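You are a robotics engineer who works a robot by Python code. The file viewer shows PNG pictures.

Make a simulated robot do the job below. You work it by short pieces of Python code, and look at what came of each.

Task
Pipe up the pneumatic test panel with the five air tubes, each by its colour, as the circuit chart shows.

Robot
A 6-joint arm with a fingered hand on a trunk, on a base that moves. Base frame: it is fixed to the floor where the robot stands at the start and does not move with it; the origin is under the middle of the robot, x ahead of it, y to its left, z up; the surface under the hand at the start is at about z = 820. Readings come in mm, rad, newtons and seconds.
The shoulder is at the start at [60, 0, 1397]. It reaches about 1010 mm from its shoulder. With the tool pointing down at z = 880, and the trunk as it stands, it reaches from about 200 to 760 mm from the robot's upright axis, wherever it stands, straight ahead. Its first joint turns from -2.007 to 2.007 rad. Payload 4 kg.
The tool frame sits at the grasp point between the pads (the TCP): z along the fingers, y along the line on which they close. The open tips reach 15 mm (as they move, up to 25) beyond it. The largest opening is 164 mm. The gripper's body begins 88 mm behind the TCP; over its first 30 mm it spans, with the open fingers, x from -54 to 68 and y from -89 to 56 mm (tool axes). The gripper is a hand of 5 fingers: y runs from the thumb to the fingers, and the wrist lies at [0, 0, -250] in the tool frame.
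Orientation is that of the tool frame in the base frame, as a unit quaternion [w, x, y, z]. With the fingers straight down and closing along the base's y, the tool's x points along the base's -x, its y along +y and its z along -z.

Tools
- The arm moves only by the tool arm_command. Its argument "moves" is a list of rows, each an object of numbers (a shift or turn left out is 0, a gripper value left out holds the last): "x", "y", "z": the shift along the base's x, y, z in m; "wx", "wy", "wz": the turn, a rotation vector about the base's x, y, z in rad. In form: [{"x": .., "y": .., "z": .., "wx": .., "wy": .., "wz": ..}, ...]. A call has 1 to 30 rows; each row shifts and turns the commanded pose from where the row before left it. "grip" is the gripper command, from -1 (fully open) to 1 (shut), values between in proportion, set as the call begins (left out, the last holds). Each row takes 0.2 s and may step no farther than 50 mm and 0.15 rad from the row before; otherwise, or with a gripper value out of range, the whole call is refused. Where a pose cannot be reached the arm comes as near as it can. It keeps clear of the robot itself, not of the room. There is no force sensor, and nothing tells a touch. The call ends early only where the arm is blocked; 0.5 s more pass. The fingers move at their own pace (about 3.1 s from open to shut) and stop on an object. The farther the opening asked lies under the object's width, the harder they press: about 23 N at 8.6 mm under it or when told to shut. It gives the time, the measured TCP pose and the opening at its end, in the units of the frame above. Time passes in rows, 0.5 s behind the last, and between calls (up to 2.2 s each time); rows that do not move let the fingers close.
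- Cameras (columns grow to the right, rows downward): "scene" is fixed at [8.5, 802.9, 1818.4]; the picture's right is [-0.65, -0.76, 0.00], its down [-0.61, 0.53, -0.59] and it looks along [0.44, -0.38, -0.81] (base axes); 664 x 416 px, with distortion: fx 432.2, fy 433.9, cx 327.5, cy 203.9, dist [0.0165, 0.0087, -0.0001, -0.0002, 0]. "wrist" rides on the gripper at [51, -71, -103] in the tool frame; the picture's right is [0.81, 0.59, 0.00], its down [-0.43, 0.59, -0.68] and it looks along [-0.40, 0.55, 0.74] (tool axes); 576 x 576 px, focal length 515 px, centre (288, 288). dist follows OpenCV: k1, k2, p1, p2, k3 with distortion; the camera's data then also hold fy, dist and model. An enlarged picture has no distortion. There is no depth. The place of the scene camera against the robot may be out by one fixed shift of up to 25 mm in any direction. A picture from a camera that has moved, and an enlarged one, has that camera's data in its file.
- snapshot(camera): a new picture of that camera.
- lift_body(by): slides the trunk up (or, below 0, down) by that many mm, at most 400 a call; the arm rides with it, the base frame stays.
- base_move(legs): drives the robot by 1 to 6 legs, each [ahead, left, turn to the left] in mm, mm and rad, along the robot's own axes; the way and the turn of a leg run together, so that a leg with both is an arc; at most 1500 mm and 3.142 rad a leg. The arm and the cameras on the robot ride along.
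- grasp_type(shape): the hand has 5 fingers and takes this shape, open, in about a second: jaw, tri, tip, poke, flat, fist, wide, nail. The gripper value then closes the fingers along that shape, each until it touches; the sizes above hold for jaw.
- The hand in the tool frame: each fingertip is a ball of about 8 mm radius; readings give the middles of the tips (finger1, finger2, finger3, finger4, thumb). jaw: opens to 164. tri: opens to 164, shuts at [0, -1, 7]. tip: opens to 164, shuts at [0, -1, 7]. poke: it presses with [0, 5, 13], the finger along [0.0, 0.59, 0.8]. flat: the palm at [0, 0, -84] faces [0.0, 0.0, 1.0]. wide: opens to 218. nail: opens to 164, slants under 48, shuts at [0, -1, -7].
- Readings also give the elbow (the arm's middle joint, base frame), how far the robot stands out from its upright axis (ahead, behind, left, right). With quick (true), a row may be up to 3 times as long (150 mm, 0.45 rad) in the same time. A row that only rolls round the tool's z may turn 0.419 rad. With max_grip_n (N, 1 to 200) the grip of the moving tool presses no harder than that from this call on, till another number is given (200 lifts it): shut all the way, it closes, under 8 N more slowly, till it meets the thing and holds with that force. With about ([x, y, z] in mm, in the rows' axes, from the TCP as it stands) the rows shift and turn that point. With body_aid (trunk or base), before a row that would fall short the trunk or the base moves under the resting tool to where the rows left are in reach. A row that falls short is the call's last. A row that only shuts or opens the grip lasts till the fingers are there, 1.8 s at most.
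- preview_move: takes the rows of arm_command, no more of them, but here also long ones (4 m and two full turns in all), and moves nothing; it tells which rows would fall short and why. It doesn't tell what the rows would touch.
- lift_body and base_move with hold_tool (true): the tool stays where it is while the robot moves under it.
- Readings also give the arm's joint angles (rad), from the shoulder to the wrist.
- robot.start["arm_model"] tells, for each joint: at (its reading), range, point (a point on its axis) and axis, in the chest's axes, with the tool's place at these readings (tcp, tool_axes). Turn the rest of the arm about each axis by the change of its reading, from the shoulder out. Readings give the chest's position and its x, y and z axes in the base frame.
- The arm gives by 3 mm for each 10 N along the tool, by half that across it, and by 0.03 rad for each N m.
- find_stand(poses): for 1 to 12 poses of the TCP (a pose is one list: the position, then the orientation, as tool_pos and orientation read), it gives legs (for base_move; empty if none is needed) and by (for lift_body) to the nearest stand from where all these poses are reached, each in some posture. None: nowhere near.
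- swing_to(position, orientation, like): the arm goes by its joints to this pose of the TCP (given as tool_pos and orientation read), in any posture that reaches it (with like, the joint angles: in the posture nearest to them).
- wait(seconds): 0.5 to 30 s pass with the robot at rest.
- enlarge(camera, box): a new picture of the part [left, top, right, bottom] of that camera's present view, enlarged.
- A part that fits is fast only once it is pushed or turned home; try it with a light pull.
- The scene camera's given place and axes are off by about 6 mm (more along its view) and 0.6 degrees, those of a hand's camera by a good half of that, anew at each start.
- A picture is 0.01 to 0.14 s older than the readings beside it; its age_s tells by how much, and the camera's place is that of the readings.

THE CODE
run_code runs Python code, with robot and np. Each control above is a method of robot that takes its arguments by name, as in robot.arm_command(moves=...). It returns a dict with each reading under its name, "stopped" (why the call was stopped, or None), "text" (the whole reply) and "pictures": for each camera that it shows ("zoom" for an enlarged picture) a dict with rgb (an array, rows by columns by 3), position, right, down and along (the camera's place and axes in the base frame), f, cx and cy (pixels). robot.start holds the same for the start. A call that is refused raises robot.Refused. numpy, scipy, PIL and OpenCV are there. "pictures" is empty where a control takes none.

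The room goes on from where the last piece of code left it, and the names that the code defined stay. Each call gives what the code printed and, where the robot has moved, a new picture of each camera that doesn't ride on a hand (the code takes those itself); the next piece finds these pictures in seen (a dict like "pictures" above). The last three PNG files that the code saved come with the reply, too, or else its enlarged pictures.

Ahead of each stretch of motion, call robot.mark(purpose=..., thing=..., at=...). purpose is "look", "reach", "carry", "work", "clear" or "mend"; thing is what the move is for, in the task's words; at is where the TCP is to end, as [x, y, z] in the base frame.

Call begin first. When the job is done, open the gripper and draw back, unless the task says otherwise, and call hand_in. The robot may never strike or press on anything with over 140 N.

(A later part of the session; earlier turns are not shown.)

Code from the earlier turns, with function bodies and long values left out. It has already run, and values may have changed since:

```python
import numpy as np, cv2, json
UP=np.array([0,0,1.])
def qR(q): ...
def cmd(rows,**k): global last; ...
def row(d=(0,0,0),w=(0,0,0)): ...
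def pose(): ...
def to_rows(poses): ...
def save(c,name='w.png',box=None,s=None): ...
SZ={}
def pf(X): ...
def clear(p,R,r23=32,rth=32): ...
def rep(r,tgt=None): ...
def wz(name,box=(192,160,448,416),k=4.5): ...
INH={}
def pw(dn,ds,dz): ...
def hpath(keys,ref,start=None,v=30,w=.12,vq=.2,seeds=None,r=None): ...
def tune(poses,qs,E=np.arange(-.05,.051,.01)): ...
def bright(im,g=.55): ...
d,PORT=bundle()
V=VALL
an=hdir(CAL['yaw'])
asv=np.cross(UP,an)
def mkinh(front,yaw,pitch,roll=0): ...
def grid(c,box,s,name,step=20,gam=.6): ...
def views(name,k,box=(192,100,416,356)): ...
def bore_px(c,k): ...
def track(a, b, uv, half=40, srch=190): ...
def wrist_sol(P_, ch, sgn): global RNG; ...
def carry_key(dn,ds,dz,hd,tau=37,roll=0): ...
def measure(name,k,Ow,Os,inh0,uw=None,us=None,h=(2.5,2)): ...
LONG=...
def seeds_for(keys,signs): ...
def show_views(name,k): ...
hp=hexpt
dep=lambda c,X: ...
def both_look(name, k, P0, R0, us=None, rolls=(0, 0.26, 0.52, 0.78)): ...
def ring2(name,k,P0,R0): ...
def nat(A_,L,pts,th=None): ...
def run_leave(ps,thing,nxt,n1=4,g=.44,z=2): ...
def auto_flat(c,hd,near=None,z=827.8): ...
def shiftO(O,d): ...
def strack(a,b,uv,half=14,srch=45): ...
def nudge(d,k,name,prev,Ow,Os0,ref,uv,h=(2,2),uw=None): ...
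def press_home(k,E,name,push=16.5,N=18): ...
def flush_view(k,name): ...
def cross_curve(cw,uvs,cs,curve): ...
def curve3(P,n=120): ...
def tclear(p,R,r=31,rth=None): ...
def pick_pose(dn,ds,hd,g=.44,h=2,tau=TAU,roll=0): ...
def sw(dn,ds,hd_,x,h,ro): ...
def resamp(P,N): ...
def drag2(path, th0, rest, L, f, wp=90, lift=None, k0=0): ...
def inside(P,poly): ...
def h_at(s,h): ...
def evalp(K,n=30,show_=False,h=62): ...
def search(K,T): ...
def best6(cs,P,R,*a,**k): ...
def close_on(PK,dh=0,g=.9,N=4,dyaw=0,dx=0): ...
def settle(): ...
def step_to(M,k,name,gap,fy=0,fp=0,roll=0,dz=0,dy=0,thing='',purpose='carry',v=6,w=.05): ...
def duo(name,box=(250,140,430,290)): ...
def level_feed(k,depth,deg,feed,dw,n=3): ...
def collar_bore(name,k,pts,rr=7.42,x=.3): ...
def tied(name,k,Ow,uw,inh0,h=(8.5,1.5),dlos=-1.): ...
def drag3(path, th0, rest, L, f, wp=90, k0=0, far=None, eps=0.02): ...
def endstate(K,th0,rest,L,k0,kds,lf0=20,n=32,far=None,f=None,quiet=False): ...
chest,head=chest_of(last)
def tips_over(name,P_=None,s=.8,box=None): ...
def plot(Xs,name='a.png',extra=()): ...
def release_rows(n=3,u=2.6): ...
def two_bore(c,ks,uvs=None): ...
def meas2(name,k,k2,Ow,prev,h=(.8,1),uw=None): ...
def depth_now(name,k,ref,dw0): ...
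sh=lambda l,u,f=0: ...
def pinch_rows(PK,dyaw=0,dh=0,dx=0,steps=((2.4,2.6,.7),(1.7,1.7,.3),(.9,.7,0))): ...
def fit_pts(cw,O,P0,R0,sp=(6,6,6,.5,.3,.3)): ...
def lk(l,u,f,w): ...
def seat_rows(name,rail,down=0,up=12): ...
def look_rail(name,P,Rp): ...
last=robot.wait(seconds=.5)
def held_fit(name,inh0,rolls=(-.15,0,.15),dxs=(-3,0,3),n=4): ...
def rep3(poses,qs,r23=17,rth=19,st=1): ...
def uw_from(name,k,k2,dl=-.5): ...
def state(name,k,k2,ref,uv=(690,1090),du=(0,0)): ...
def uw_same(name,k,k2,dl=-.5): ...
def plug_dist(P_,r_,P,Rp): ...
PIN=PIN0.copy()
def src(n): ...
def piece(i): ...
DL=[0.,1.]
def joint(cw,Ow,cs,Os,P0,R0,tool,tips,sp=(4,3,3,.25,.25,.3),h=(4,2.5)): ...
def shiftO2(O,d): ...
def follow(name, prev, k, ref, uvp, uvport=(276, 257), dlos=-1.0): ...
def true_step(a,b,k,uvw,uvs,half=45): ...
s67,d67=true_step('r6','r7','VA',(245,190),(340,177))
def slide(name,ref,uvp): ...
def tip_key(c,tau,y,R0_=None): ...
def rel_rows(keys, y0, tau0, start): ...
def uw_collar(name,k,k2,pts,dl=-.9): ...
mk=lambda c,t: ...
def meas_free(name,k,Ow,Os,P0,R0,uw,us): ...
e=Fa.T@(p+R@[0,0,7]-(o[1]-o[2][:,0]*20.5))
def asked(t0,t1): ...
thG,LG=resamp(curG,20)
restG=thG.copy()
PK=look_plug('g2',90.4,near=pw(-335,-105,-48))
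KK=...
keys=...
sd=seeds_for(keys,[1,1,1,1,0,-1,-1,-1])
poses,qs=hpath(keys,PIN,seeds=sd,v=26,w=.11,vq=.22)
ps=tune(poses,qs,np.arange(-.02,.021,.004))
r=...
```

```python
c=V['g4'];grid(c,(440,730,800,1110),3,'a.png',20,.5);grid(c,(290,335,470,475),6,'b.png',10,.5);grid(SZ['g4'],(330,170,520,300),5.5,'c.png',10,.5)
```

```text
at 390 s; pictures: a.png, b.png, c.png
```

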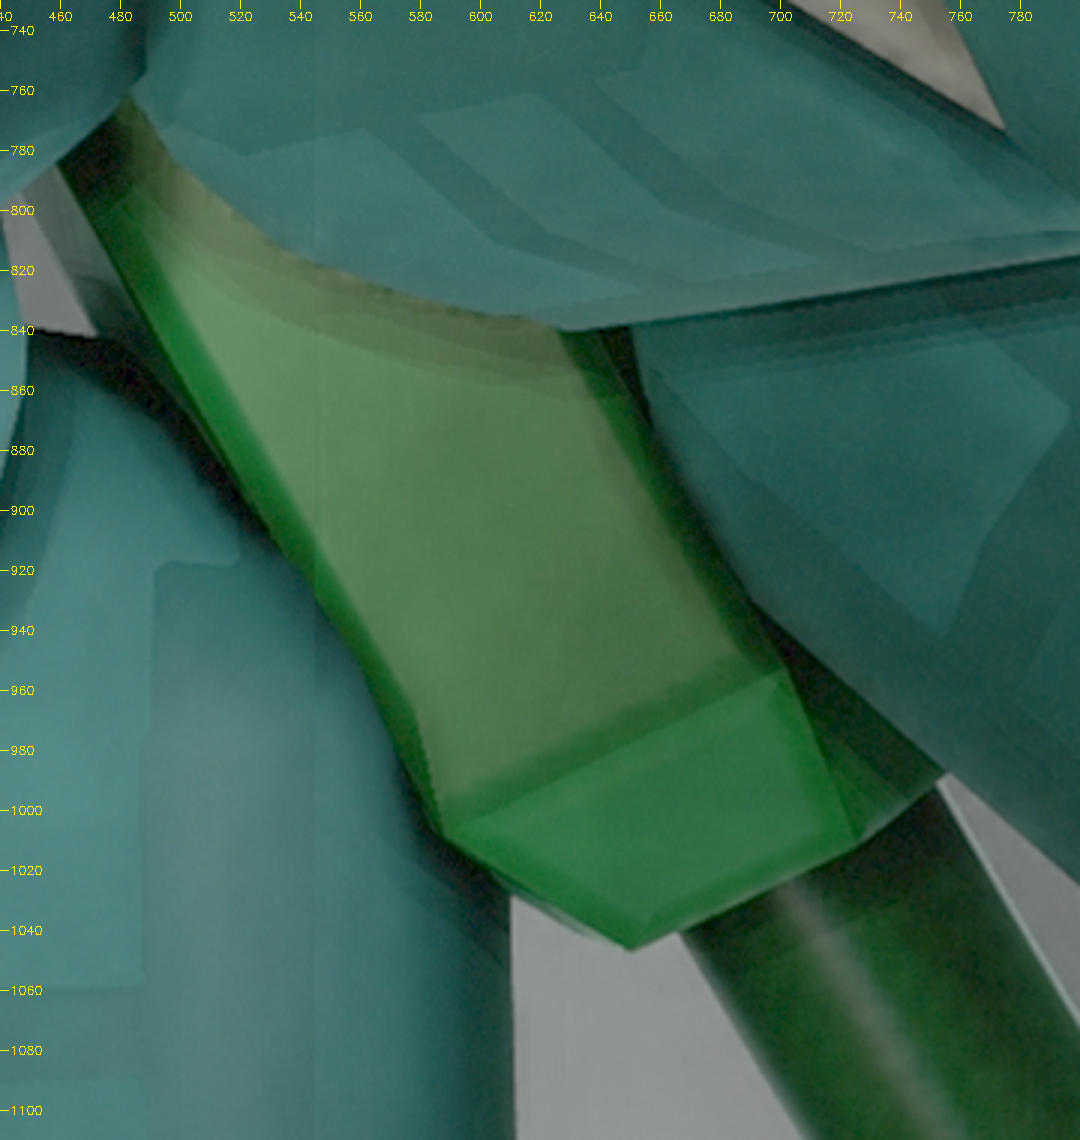

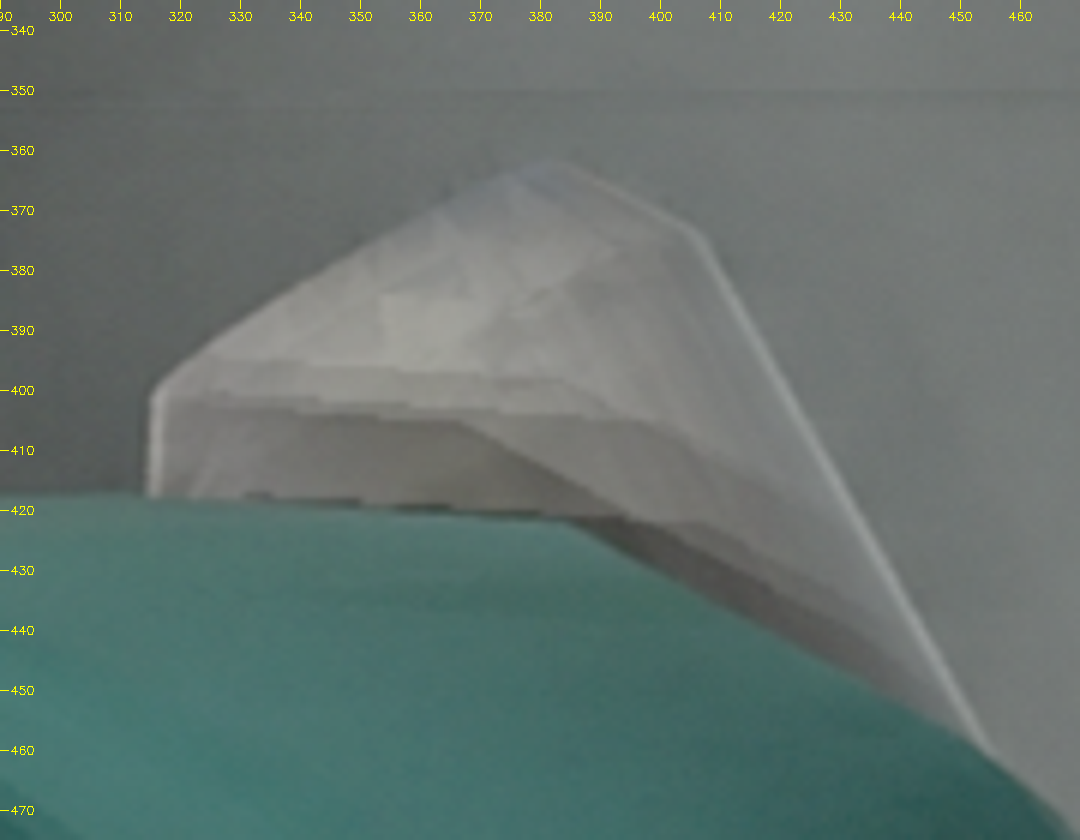

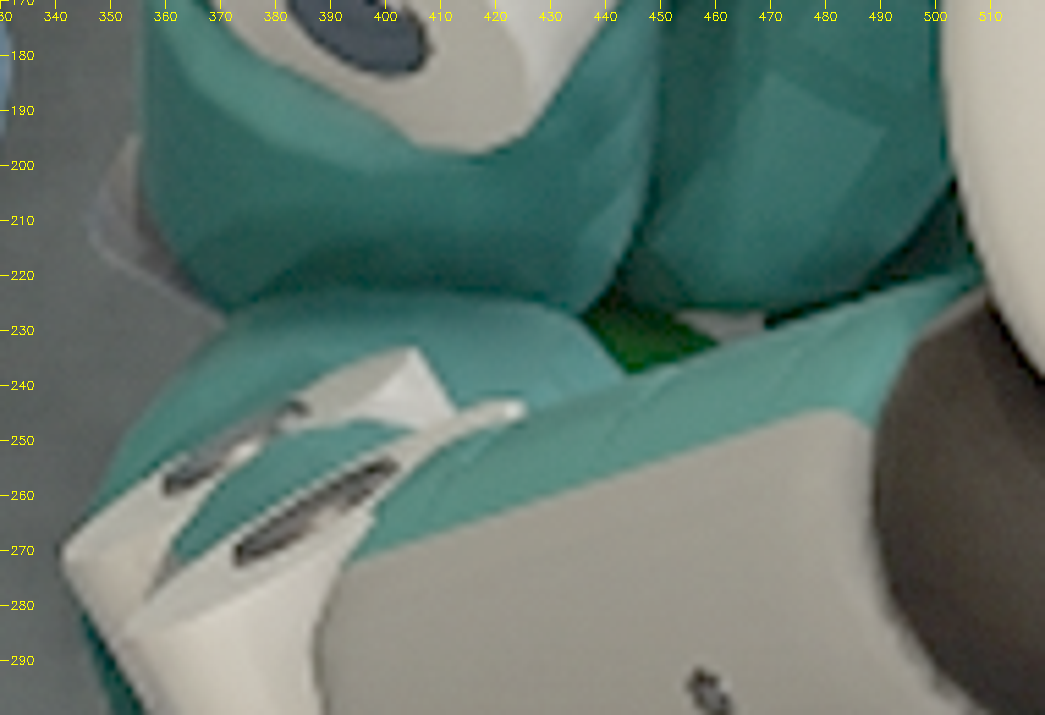

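```python
Ow=[('p',hp(-24,60),(588,1009),2),('p',hp(-24,120),(702,952),2),('p',hp(-28,60,5),(650,1046),1.5),('p',hp(-28,120,5),(727,1011),1.5),('l',(hp(-24,60),hp(0,60)),[(460,785),(520,892)],2),('l',(hp(-24,120),hp(0,120)),[(641,842)],2),('l',(hp(-24,0),hp(0,0)),[(447,793),(472,840)],1.5),('s',1,[(412,381),(452,456)],1.2),('e',(352,375),1.5)]
Os=[('s',-1,[(350,218),(370,229)],.7),('e',(349.3,203),1.3),('l',(hp(-24,180),hp(0,180)),[(457,229.5)],1.2)]
DL[:]=[-.9,.8];usS=np.array([315.35,202.1]);M=measure('g4','SA',Ow,Os,mkinh((19,.5,-11),0,-12),h=(4.5,2))
```

```text
bore px [311.4 252.9] offset [-0.3  1.6  0.5]
res [ 0.4 -0.6 -0.2  0.1  0.8  0.8 -0.9  0.3 -0.5 -1.1  0.8  0.8 -0.4  0.8 -0.9 -0.5 -0.2  0.4 -0.1 -0.3 -0.2 -0.2 -0.3 -0.  -0.4 -0.  -0.6 -0.9  0.6]
sd [0.11 0.14 0.36 0.01 0.01 0.01 0.34] dlos -1.37
tip rel port (in,left,up) [-9.2 -0.5  5.2] yaw(left+),pitch(down+),roll [ -0.7 -11.4  -0. ]
front(level frame) [ 18.54  -0.04 -11.54] tip [31.45 -0.24 -7.58] yaw,pitch(down+),roll [ -0.88 -17.02   0.18]
   finger 1 in plug frame [-19.03 -12.05   5.44]
   finger 2 in plug frame [-18.32  10.16   6.08]
   finger 4 in plug frame [-2.13  0.29 17.28]
at 390 s; pictures: a.png
```

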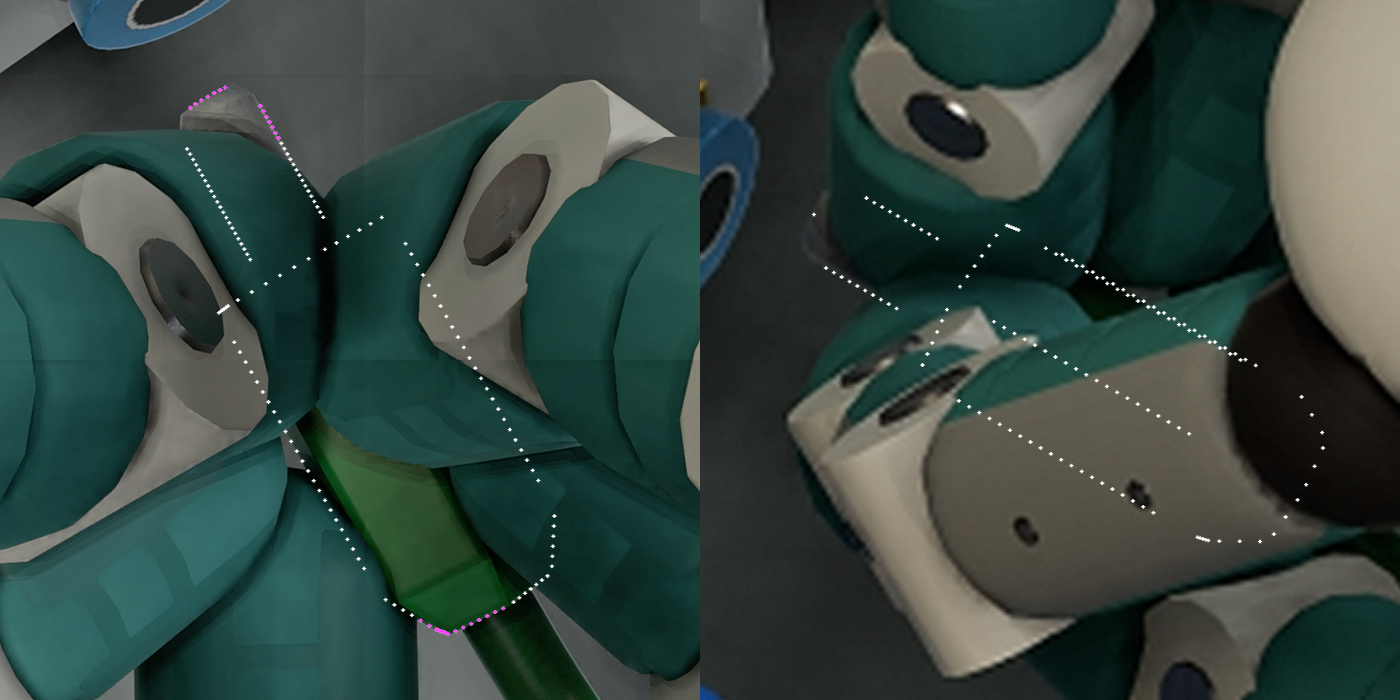

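```python
step_to(M,'SA','g5',2.5,fy=0,fp=.7,thing='green tube',dz=-.3)
print(track('g4','g5',(650,1010),36,40),track('g4','g5',(385,385),26,40),bore_px(V['g5'],'SA'),bore_px(SZ['g5'],'SA'))
grid(V['g5'],(220,250,520,490),3.6,'a.png',20,.55);grid(SZ['g5'],(280,150,410,280),7.5,'b.png',10,.55)
```

```text
asked [ 8.5  0.5 -1.3] [[11.8, 9.7, 7.1], [-10.4, 8.5, 7.1]] 11.6
(array([ 655, 1006]), 0.9) (array([381, 385]), 0.92) [294.18 323.1 ] [315.39 201.87]
at 391 s; pictures: scene, a.png, b.png
```

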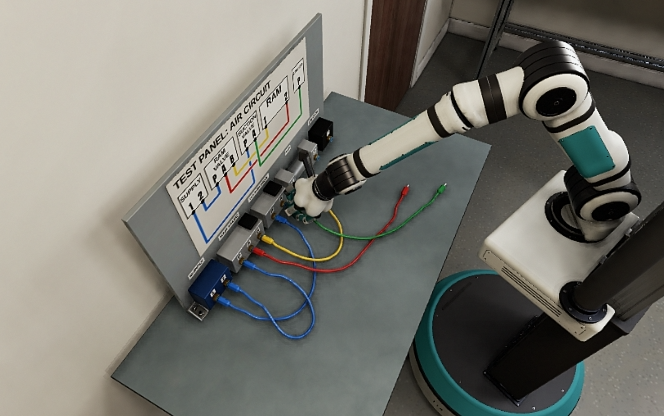

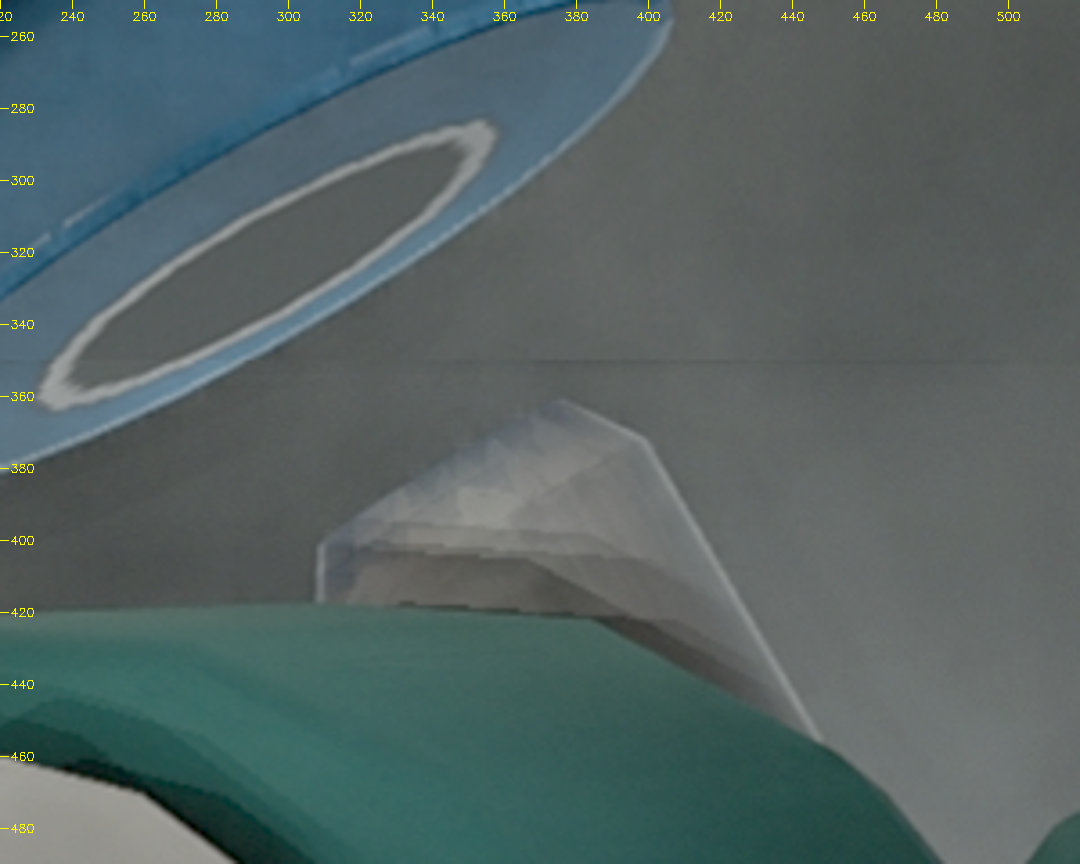

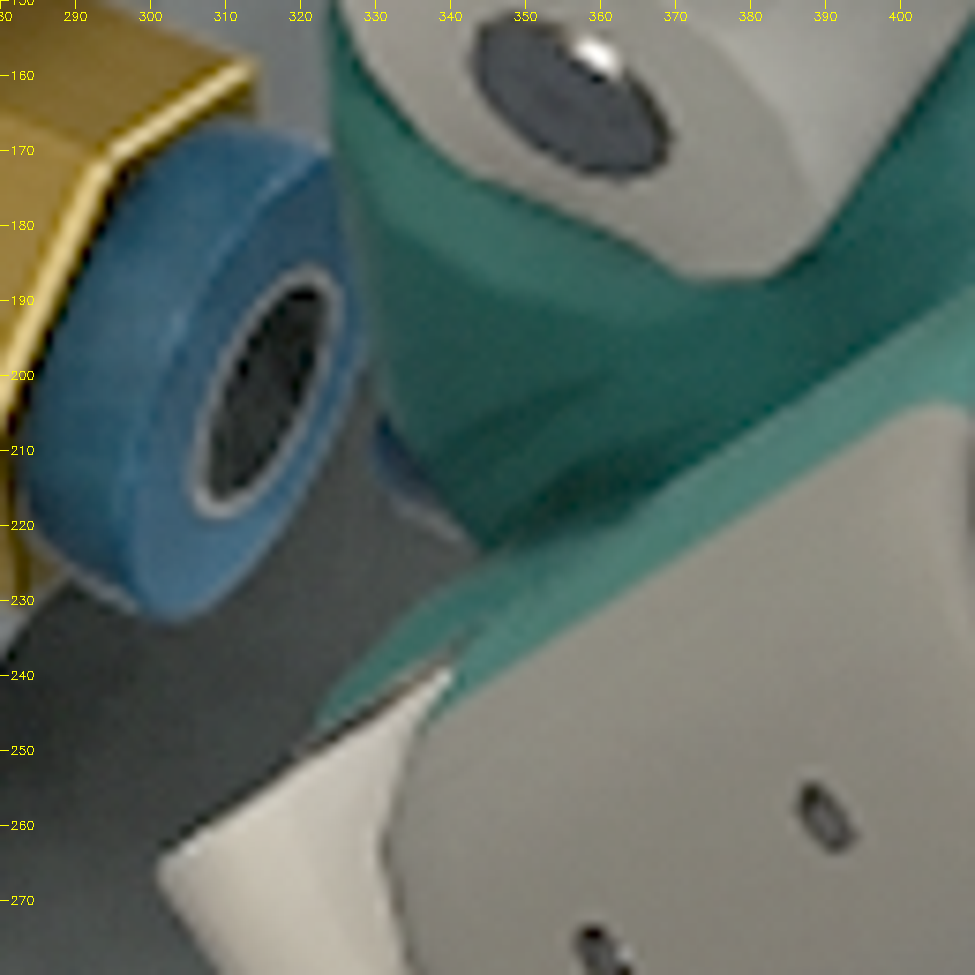

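```python
Ow5=shiftO2(Ow[:4],np.array([5,-4]))+[('s',1,[(405,381),(447,454)],1.2),('e',(346,376),1.5)]
Os5=[('s',-1,[(334,218),(343,223)],.7),('e',(330,208),1.3)]
M=measure('g5','SA',Ow5,Os5,INH['g4'],h=(6.2,.8),us=usS)
```

```text
bore px [294.2 323.1] offset [-0.6 -0.1 -0.2]
res [ 0.8  0.3  0.3  0.7  0.6  0.4 -1.1 -0.5  0.1 -0.3 -0.6  0.4  0.  -0.5 -0.  -0.2  0.4  0.1 -0.2  0.  -1.3 -1.   0.1]
sd [0.1  0.25 0.56 0.03 0.02 0.01 0.46] dlos -1.91
tip rel port (in,left,up) [-4.2 -1.2  0.9] yaw(left+),pitch(down+),roll [-0.9 -6.1  1.1]
front(level frame) [ 18.57  -0.02 -11.17] tip [31.28 -0.22 -6.65] yaw,pitch(down+),roll [ -0.92 -19.56   1.44]
   finger 1 in plug frame [-18.91 -11.95   6.21]
   finger 2 in plug frame [-18.18  10.27   6.33]
   finger 4 in plug frame [-1.51  0.63 17.01]
at 391 s; pictures: a.png
```

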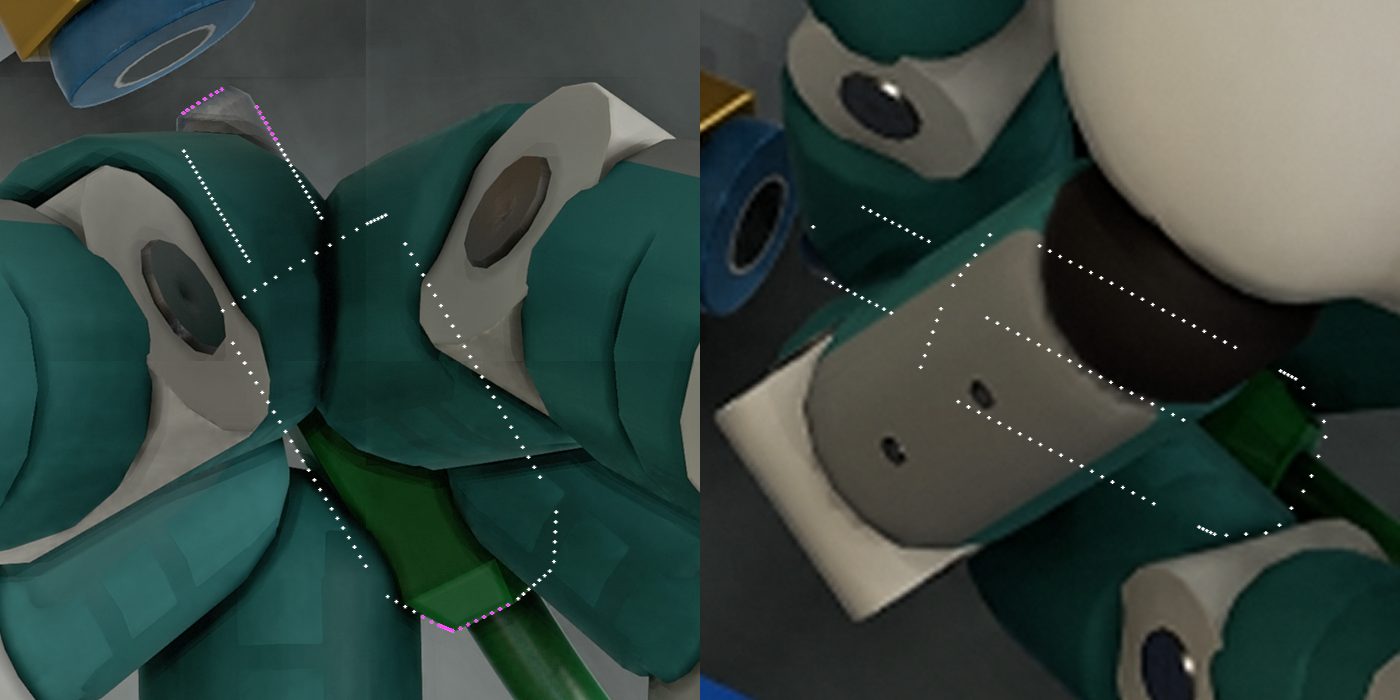

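```python
robot.mark(purpose='work',thing='put the stem into '+LONG['SA'],at=(pose()[0]+an*10+asv*1.1-UP*.6).tolist())
r=cmd([row(asv*.8+an*1.6-UP*.5),row(asv*.3+an*2.0-UP*.2)]);settle();views('g6','SA');print(r['fingertips'][1:3]);slide('g6','g5',(655,1006))
s56,_=true_step('g5','g6','SA',(210,170),(356,163));print('tip',np.array([-4.2,-1.2,.9])+s56)
grid(V['g6'],(220,250,520,490),3.6,'a.png',20,.55);grid(SZ['g6'],(280,150,410,280),7.5,'b.png',10,.55)
```

```text
[[11.8, 9.7, 7.1], [-10.4, 8.5, 7.1]]
rear shift [ 5 -3] [-0.  -0.3 -0.1] 0.98
g5 g6 px [53. 46.] [-18.19   3.31] 0.99 1.0 step [ 3.84  1.83 -1.34] res [-1.1 -1.1 -1.6 -0.7]
tip [-0.36  0.63 -0.44]
at 392 s; pictures: scene, a.png, b.png
```

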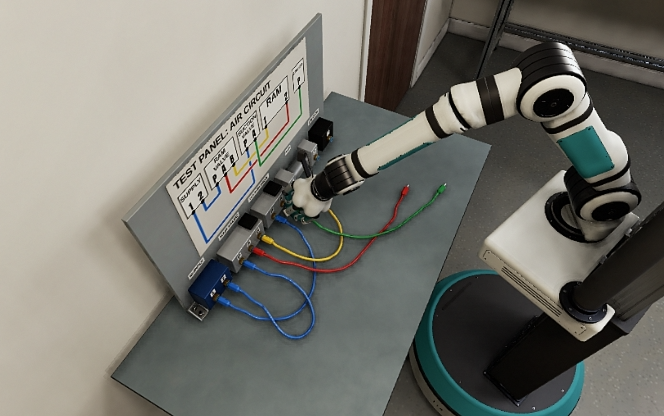

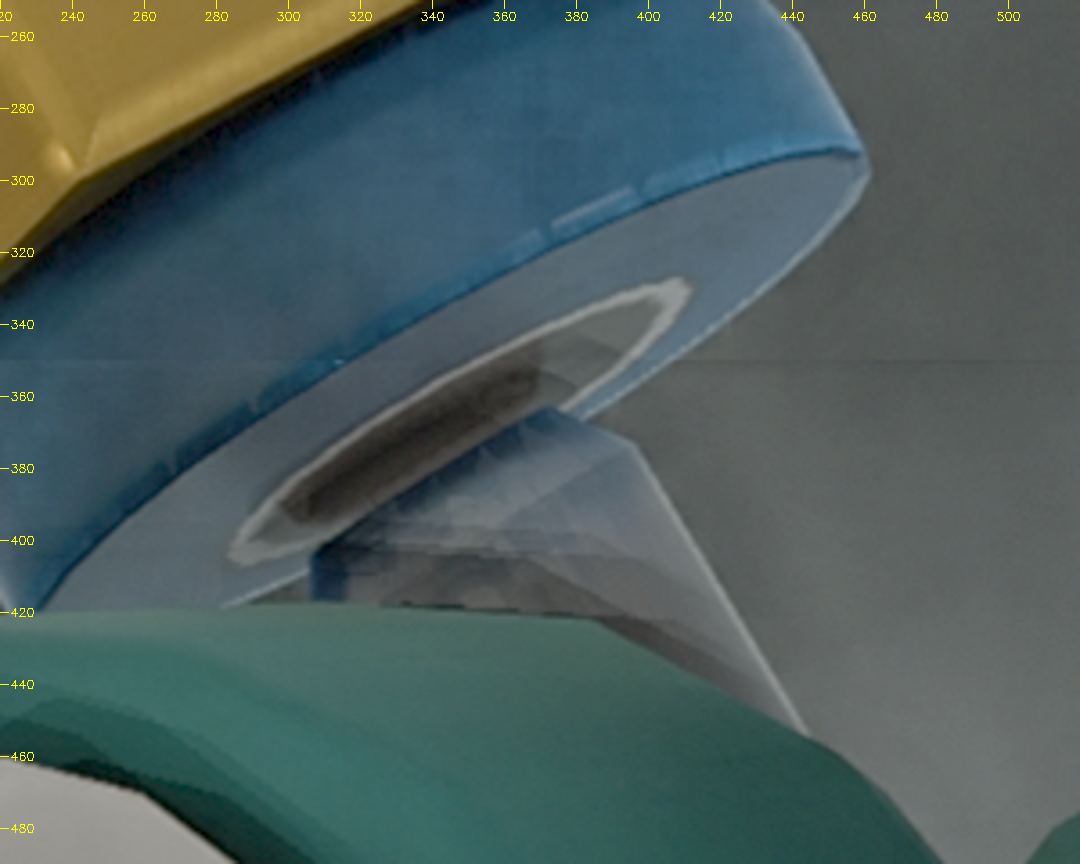

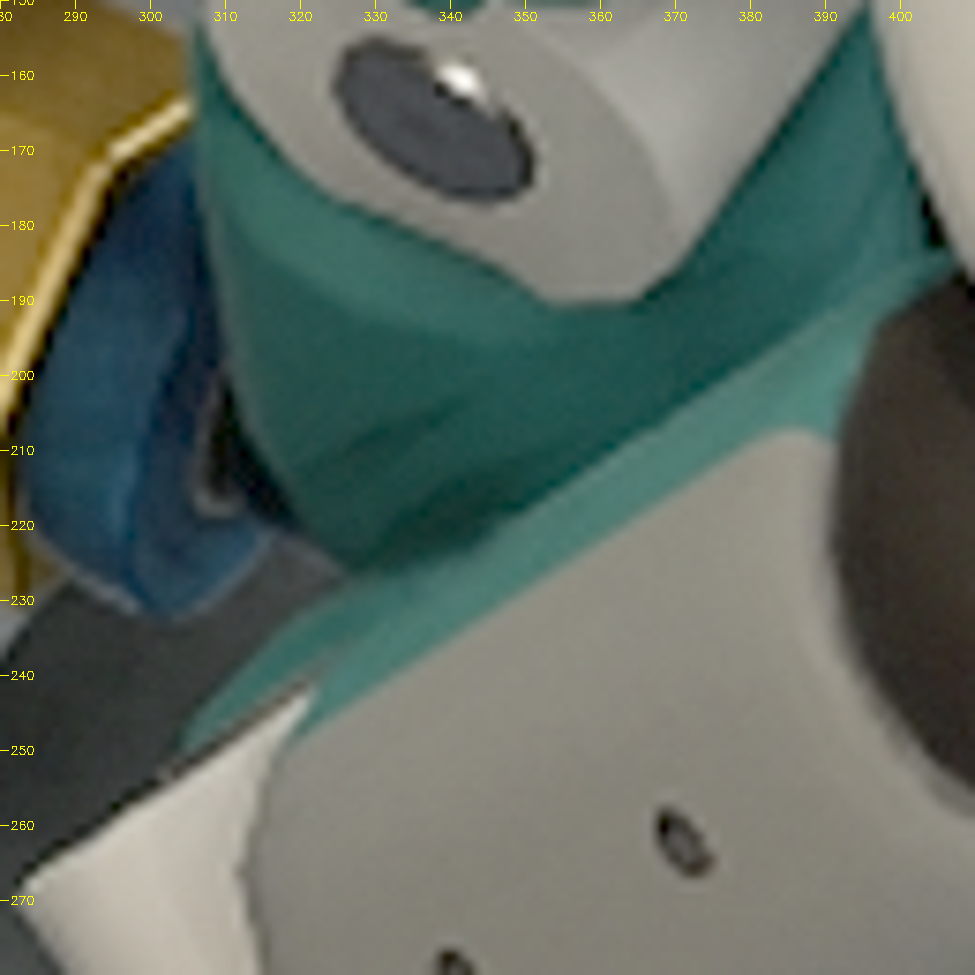

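```python
r=cmd([row(-asv*.4+UP*.5+an*1.0),row(an*1.8+UP*.7-asv*.2),row(an*1.6+UP*1.0),row(an*1.5+UP*.5)]);settle();views('g7','SA');print(r['fingertips'][1:3]);e=slide('g7','g6',(660,1003))
s67,_=true_step('g6','g7','SA',(290,215),(338,166));print('tip rigid',np.array([-4.2,-1.2,.9])+s56+s67,'depth',round(-4.2+s56[0]+s67[0]+e[0],1))
save(np.hstack([bright(V[n]['rgb'][100:1150,100:900],.6) for n in('g6','g7')]),'a.png',s=.8)
```

```text
[[11.9, 11.5, 7.2], [-9.7, 10.6, 6.6]]
Traceback (most recent call last):
  File "code426", line 1, in <module>
    r=cmd([row(-asv*.4+UP*.5+an*1.0),row(an*1.8+UP*.7-asv*.2),row(an*1.6+UP*1.0),row(an*1.5+UP*.5)]);settle();views('g7','SA');print(r['fingertips'][1:3]);e=slide('g7','g6',(660,1003))
                                                                                                                                                             ~~~~~^^^^^^^^^^^^^^^^^^^^^^
  File "code394", line 4, in slide
    t2,s2=track(ref,name,uvp,36,110);c=toolcam(V[name]);X=INH[ref][0]-INH[ref][1][:,0]*27;d=(X-c['position'])@c['along'];sh=(t2-np.array(uvp))*d/c['f'];e=INH[ref][1].T@(c['right']*sh[0]+c['down']*sh[1]);print('rear shift',t2-np.array(uvp),e.round(1),s2);return e
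                                                          ~~~^^^^^
KeyError: 'g6'
at 393 s; pictures: scene, 3233_zoom.png, 3234_zoom.png, 3235_zoom.png
```

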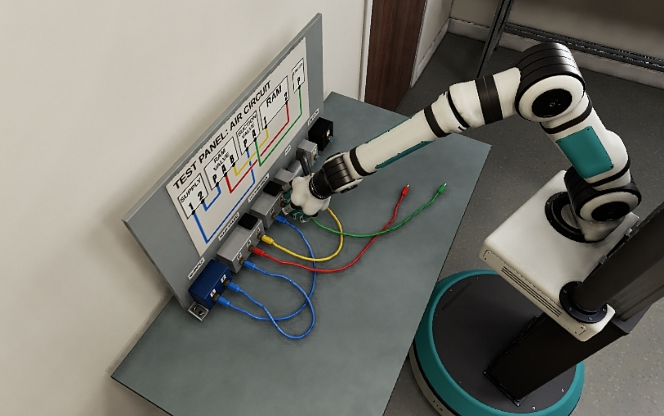

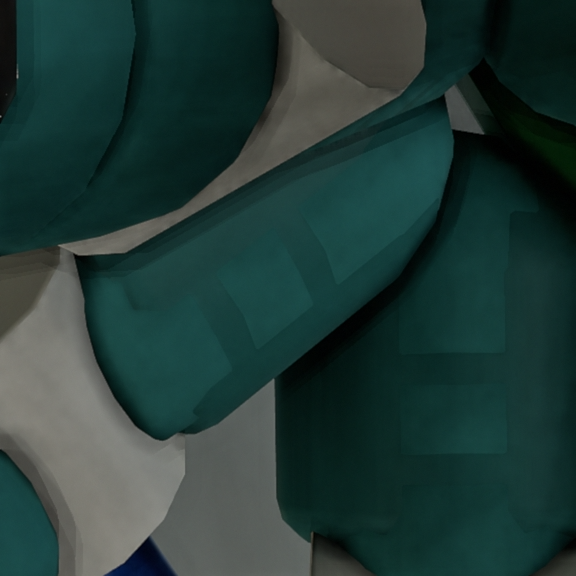

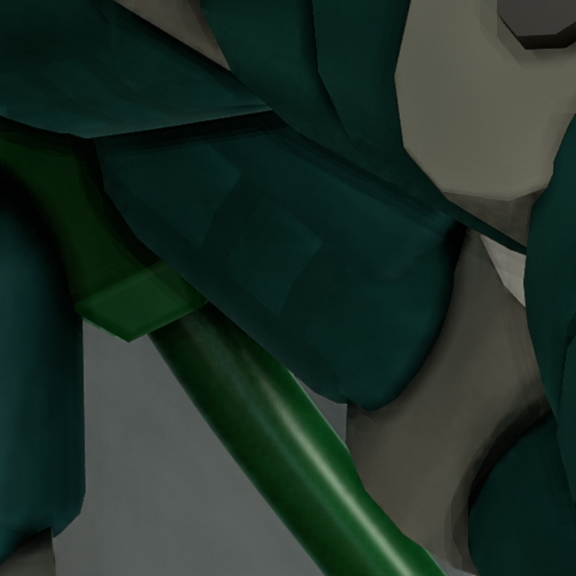

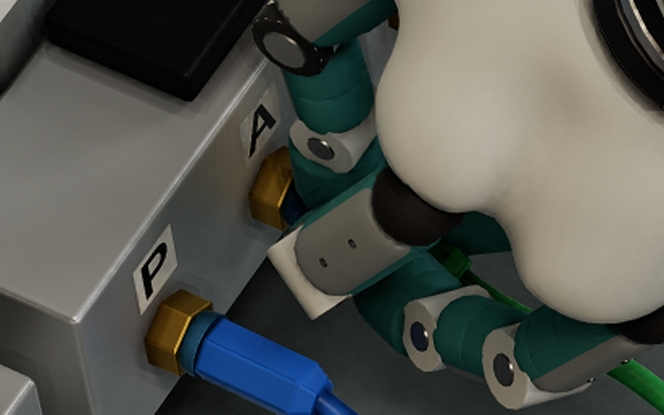

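```python
INH['g6']=INH['g5'];e=slide('g7','g6',(660,1003))
s67,_=true_step('g6','g7','SA',(290,215),(338,166));print('tip rigid',np.array([-4.2,-1.2,.9])+s56+s67,'depth',round(-4.2+s56[0]+s67[0]+e[0],1))
save(np.hstack([bright(V[n]['rgb'][100:1150,100:900],.6) for n in('g6','g7')]),'a.png',s=.8)
```

```text
rear shift [15  7] [-0.8 -0.5 -0.1] 0.96
g6 g7 px [31. 88.] [-17.19 -17.44] 0.98 1.0 step [ 4.66 -1.43  1.58] res [2.9 2.7 4.2 1.7]
tip rigid [ 4.3  -0.8   1.14] depth 3.5
at 393 s; pictures: a.png
```

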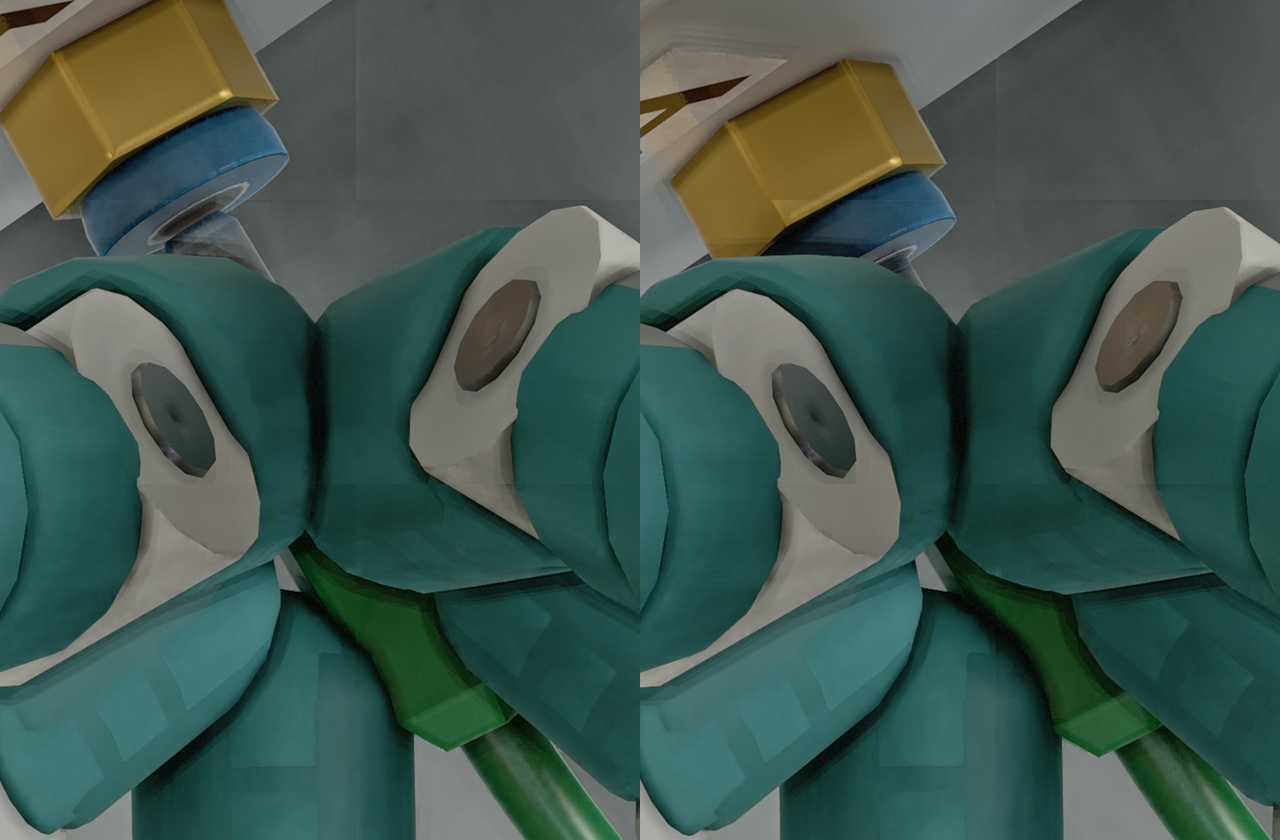

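```python
r=cmd([row(-UP*.8+asv*.5),row(-UP*.6+asv*.3+an*.8),row(an*1.4)]);settle();views('g8','SA');print(r['fingertips'][1:3]);e=slide('g8','g6',(660,1003))
s78,_=true_step('g7','g8','SA',(321,290),(321,149));print('tip rigid',np.array([-4.2,-1.2,.9])+s56+s67+s78,'depth',round(-4.2+s56[0]+s67[0]+s78[0]+e[0],1))
save(np.hstack([bright(V[n]['rgb'][100:1150,100:900],.6) for n in('g7','g8')]),'a.png',s=.8)
```

```text
[[11.9, 11.5, 7.2], [-9.7, 10.6, 6.6]]
rear shift [30 25] [-2.1 -0.8  0. ] 0.96
g7 g8 px [38. 16.] [-7.56  0.06] 0.92 1.0 step [1.51 1.14 0.59] res [-2.2 -1.9 -3.  -1.1]
tip rigid [5.8  0.35 1.73] depth 3.7
at 394 s; pictures: scene, a.png
```

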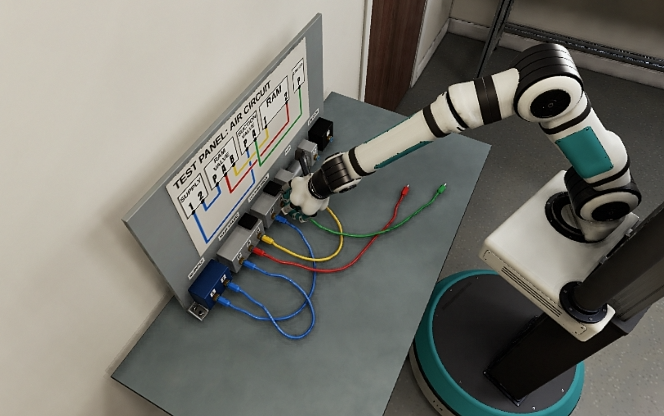

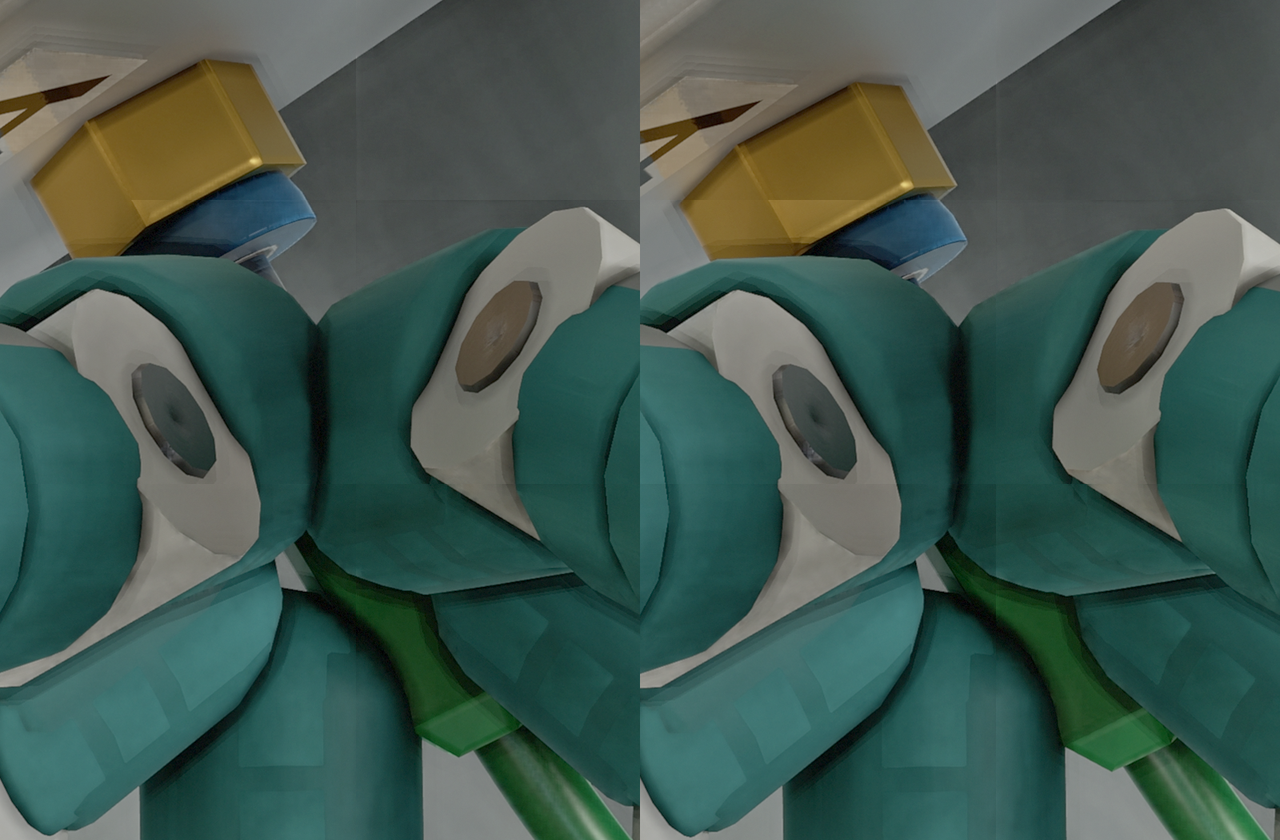

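```python
s78,_=true_step('g7','g8','SA',(400,245),(321,149),half=30);s67,_=true_step('g6','g7','SA',(370,160),(338,166),half=30);print('tip rigid',np.array([-4.2,-1.2,.9])+s56+s67+s78)
pT=M[2]+np.c_[an,asv,UP]@(s56+s67+s78);p,R=pose();dw=pT-p;tau0=np.degrees(np.arccos(-R[2,2]));print('dw',pf(PORT['S1']+dw)[0].round(1),'tau',tau0.round(1))
T=np.array(last['fingertips'])@R.T+pT;print((pf(T)-pf(PORT['SA'])).round(1));c0=(T[1]+T[2])/2
for nm,(f_,u_,tau,r_) in dict(now=(0,0,tau0,13),A=(2.5,-2.5,44,16.2),B=(0,-3.5,44,24.4)).items():
    k_=tip_key(c0+an*f_+UP*u_,tau,.809*r_);th_=k_[0]+k_[1]@[0,-r_,7]
    print(nm,'thumb',(pf(th_)-pf(PORT['SA'])).round(1),clear(*k_,r_,r_),tclear(*k_,r_)[:3],wrist_sol(k_,chest,-1)[4:].round(2))
```

```text
g7 g8 px [14. 30.] [-7.56  0.06] 0.99 1.0 step [ 1.91  0.22 -0.96] res [-0.2 -0.2 -0.3 -0.1]
g6 g7 px [32. 75.] [-17.19 -17.44] 0.9 1.0 step [ 4.2  -1.15  2.07] res [4.6 4.2 6.6 2.7]
tip rigid [ 5.75 -0.3   0.68]
dw [-1.1  0.3  2.2] tau 33.2
[[-18.  -10.6  11.9]
 [-28.8 -11.9   2.1]
 [-28.4   9.7   3.1]
 [-17.7   9.5  11.8]
 [-10.9   0.3  15.9]]
now thumb [[-8.9 -1.1 15.5]] (np.float64(4.7), 'th', 'SA') (np.float64(20.8), 'f3', 'b1') [ 2.47 -0.39  1.  ]
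A thumb [[-5.  -1.1 20.4]] (np.float64(5.9), 'th', 'SA') (np.float64(16.7), 'f3', 'b1') [ 1.66 -0.32  1.82]
B thumb [[ 3.2 -1.1 29.7]] (np.float64(1.3), 'th', 'box3') (np.float64(13.6), 'f3', 'b1') [ 1.69 -0.32  1.79]
at 394 s; pictures: none, as the robot has not moved
```

```python
rows,ps=rel_rows([(.4,-.8,35.8,10.3),(.8,-1.7,39,10.3),(1.2,-2.3,42,10.3),(2.3,-2.2,44,11.5),(3.0,-2.0,45,13.3)],0,0,(0,0,tau0,10.3))
t=robot.preview_move(moves=rows)['text'];print(t[:22]);robot.mark(purpose='reach',thing='green tube: change to the ring grip at '+LONG['SA'],at=(ps[-1][0]-dw).tolist())
if t.startswith('every'):
    r=cmd(rows,grip=.8,max_grip_n=4);settle();views('g9','SA');print(r['fingertips'])
    grid(V['g9'],(300,420,880,1220),1.35,'a.png',20,.5);grid(SZ['g9'],(240,120,490,320),4,'b.png',10,.5);cf=wz('g9f',(0,0,576,384),3);save(bright(cf['rgb'],.7),'c.png',s=.6)
```

```text
every row is in reach

[[16.4, -5.5, 6.0], [12.9, 14.8, 7.8], [-9.5, 14.9, 7.0], [-15.1, -4.6, 6.1], [0.5, -16.1, 6.2]]
at 396 s; pictures: scene, a.png, b.png, c.png
```

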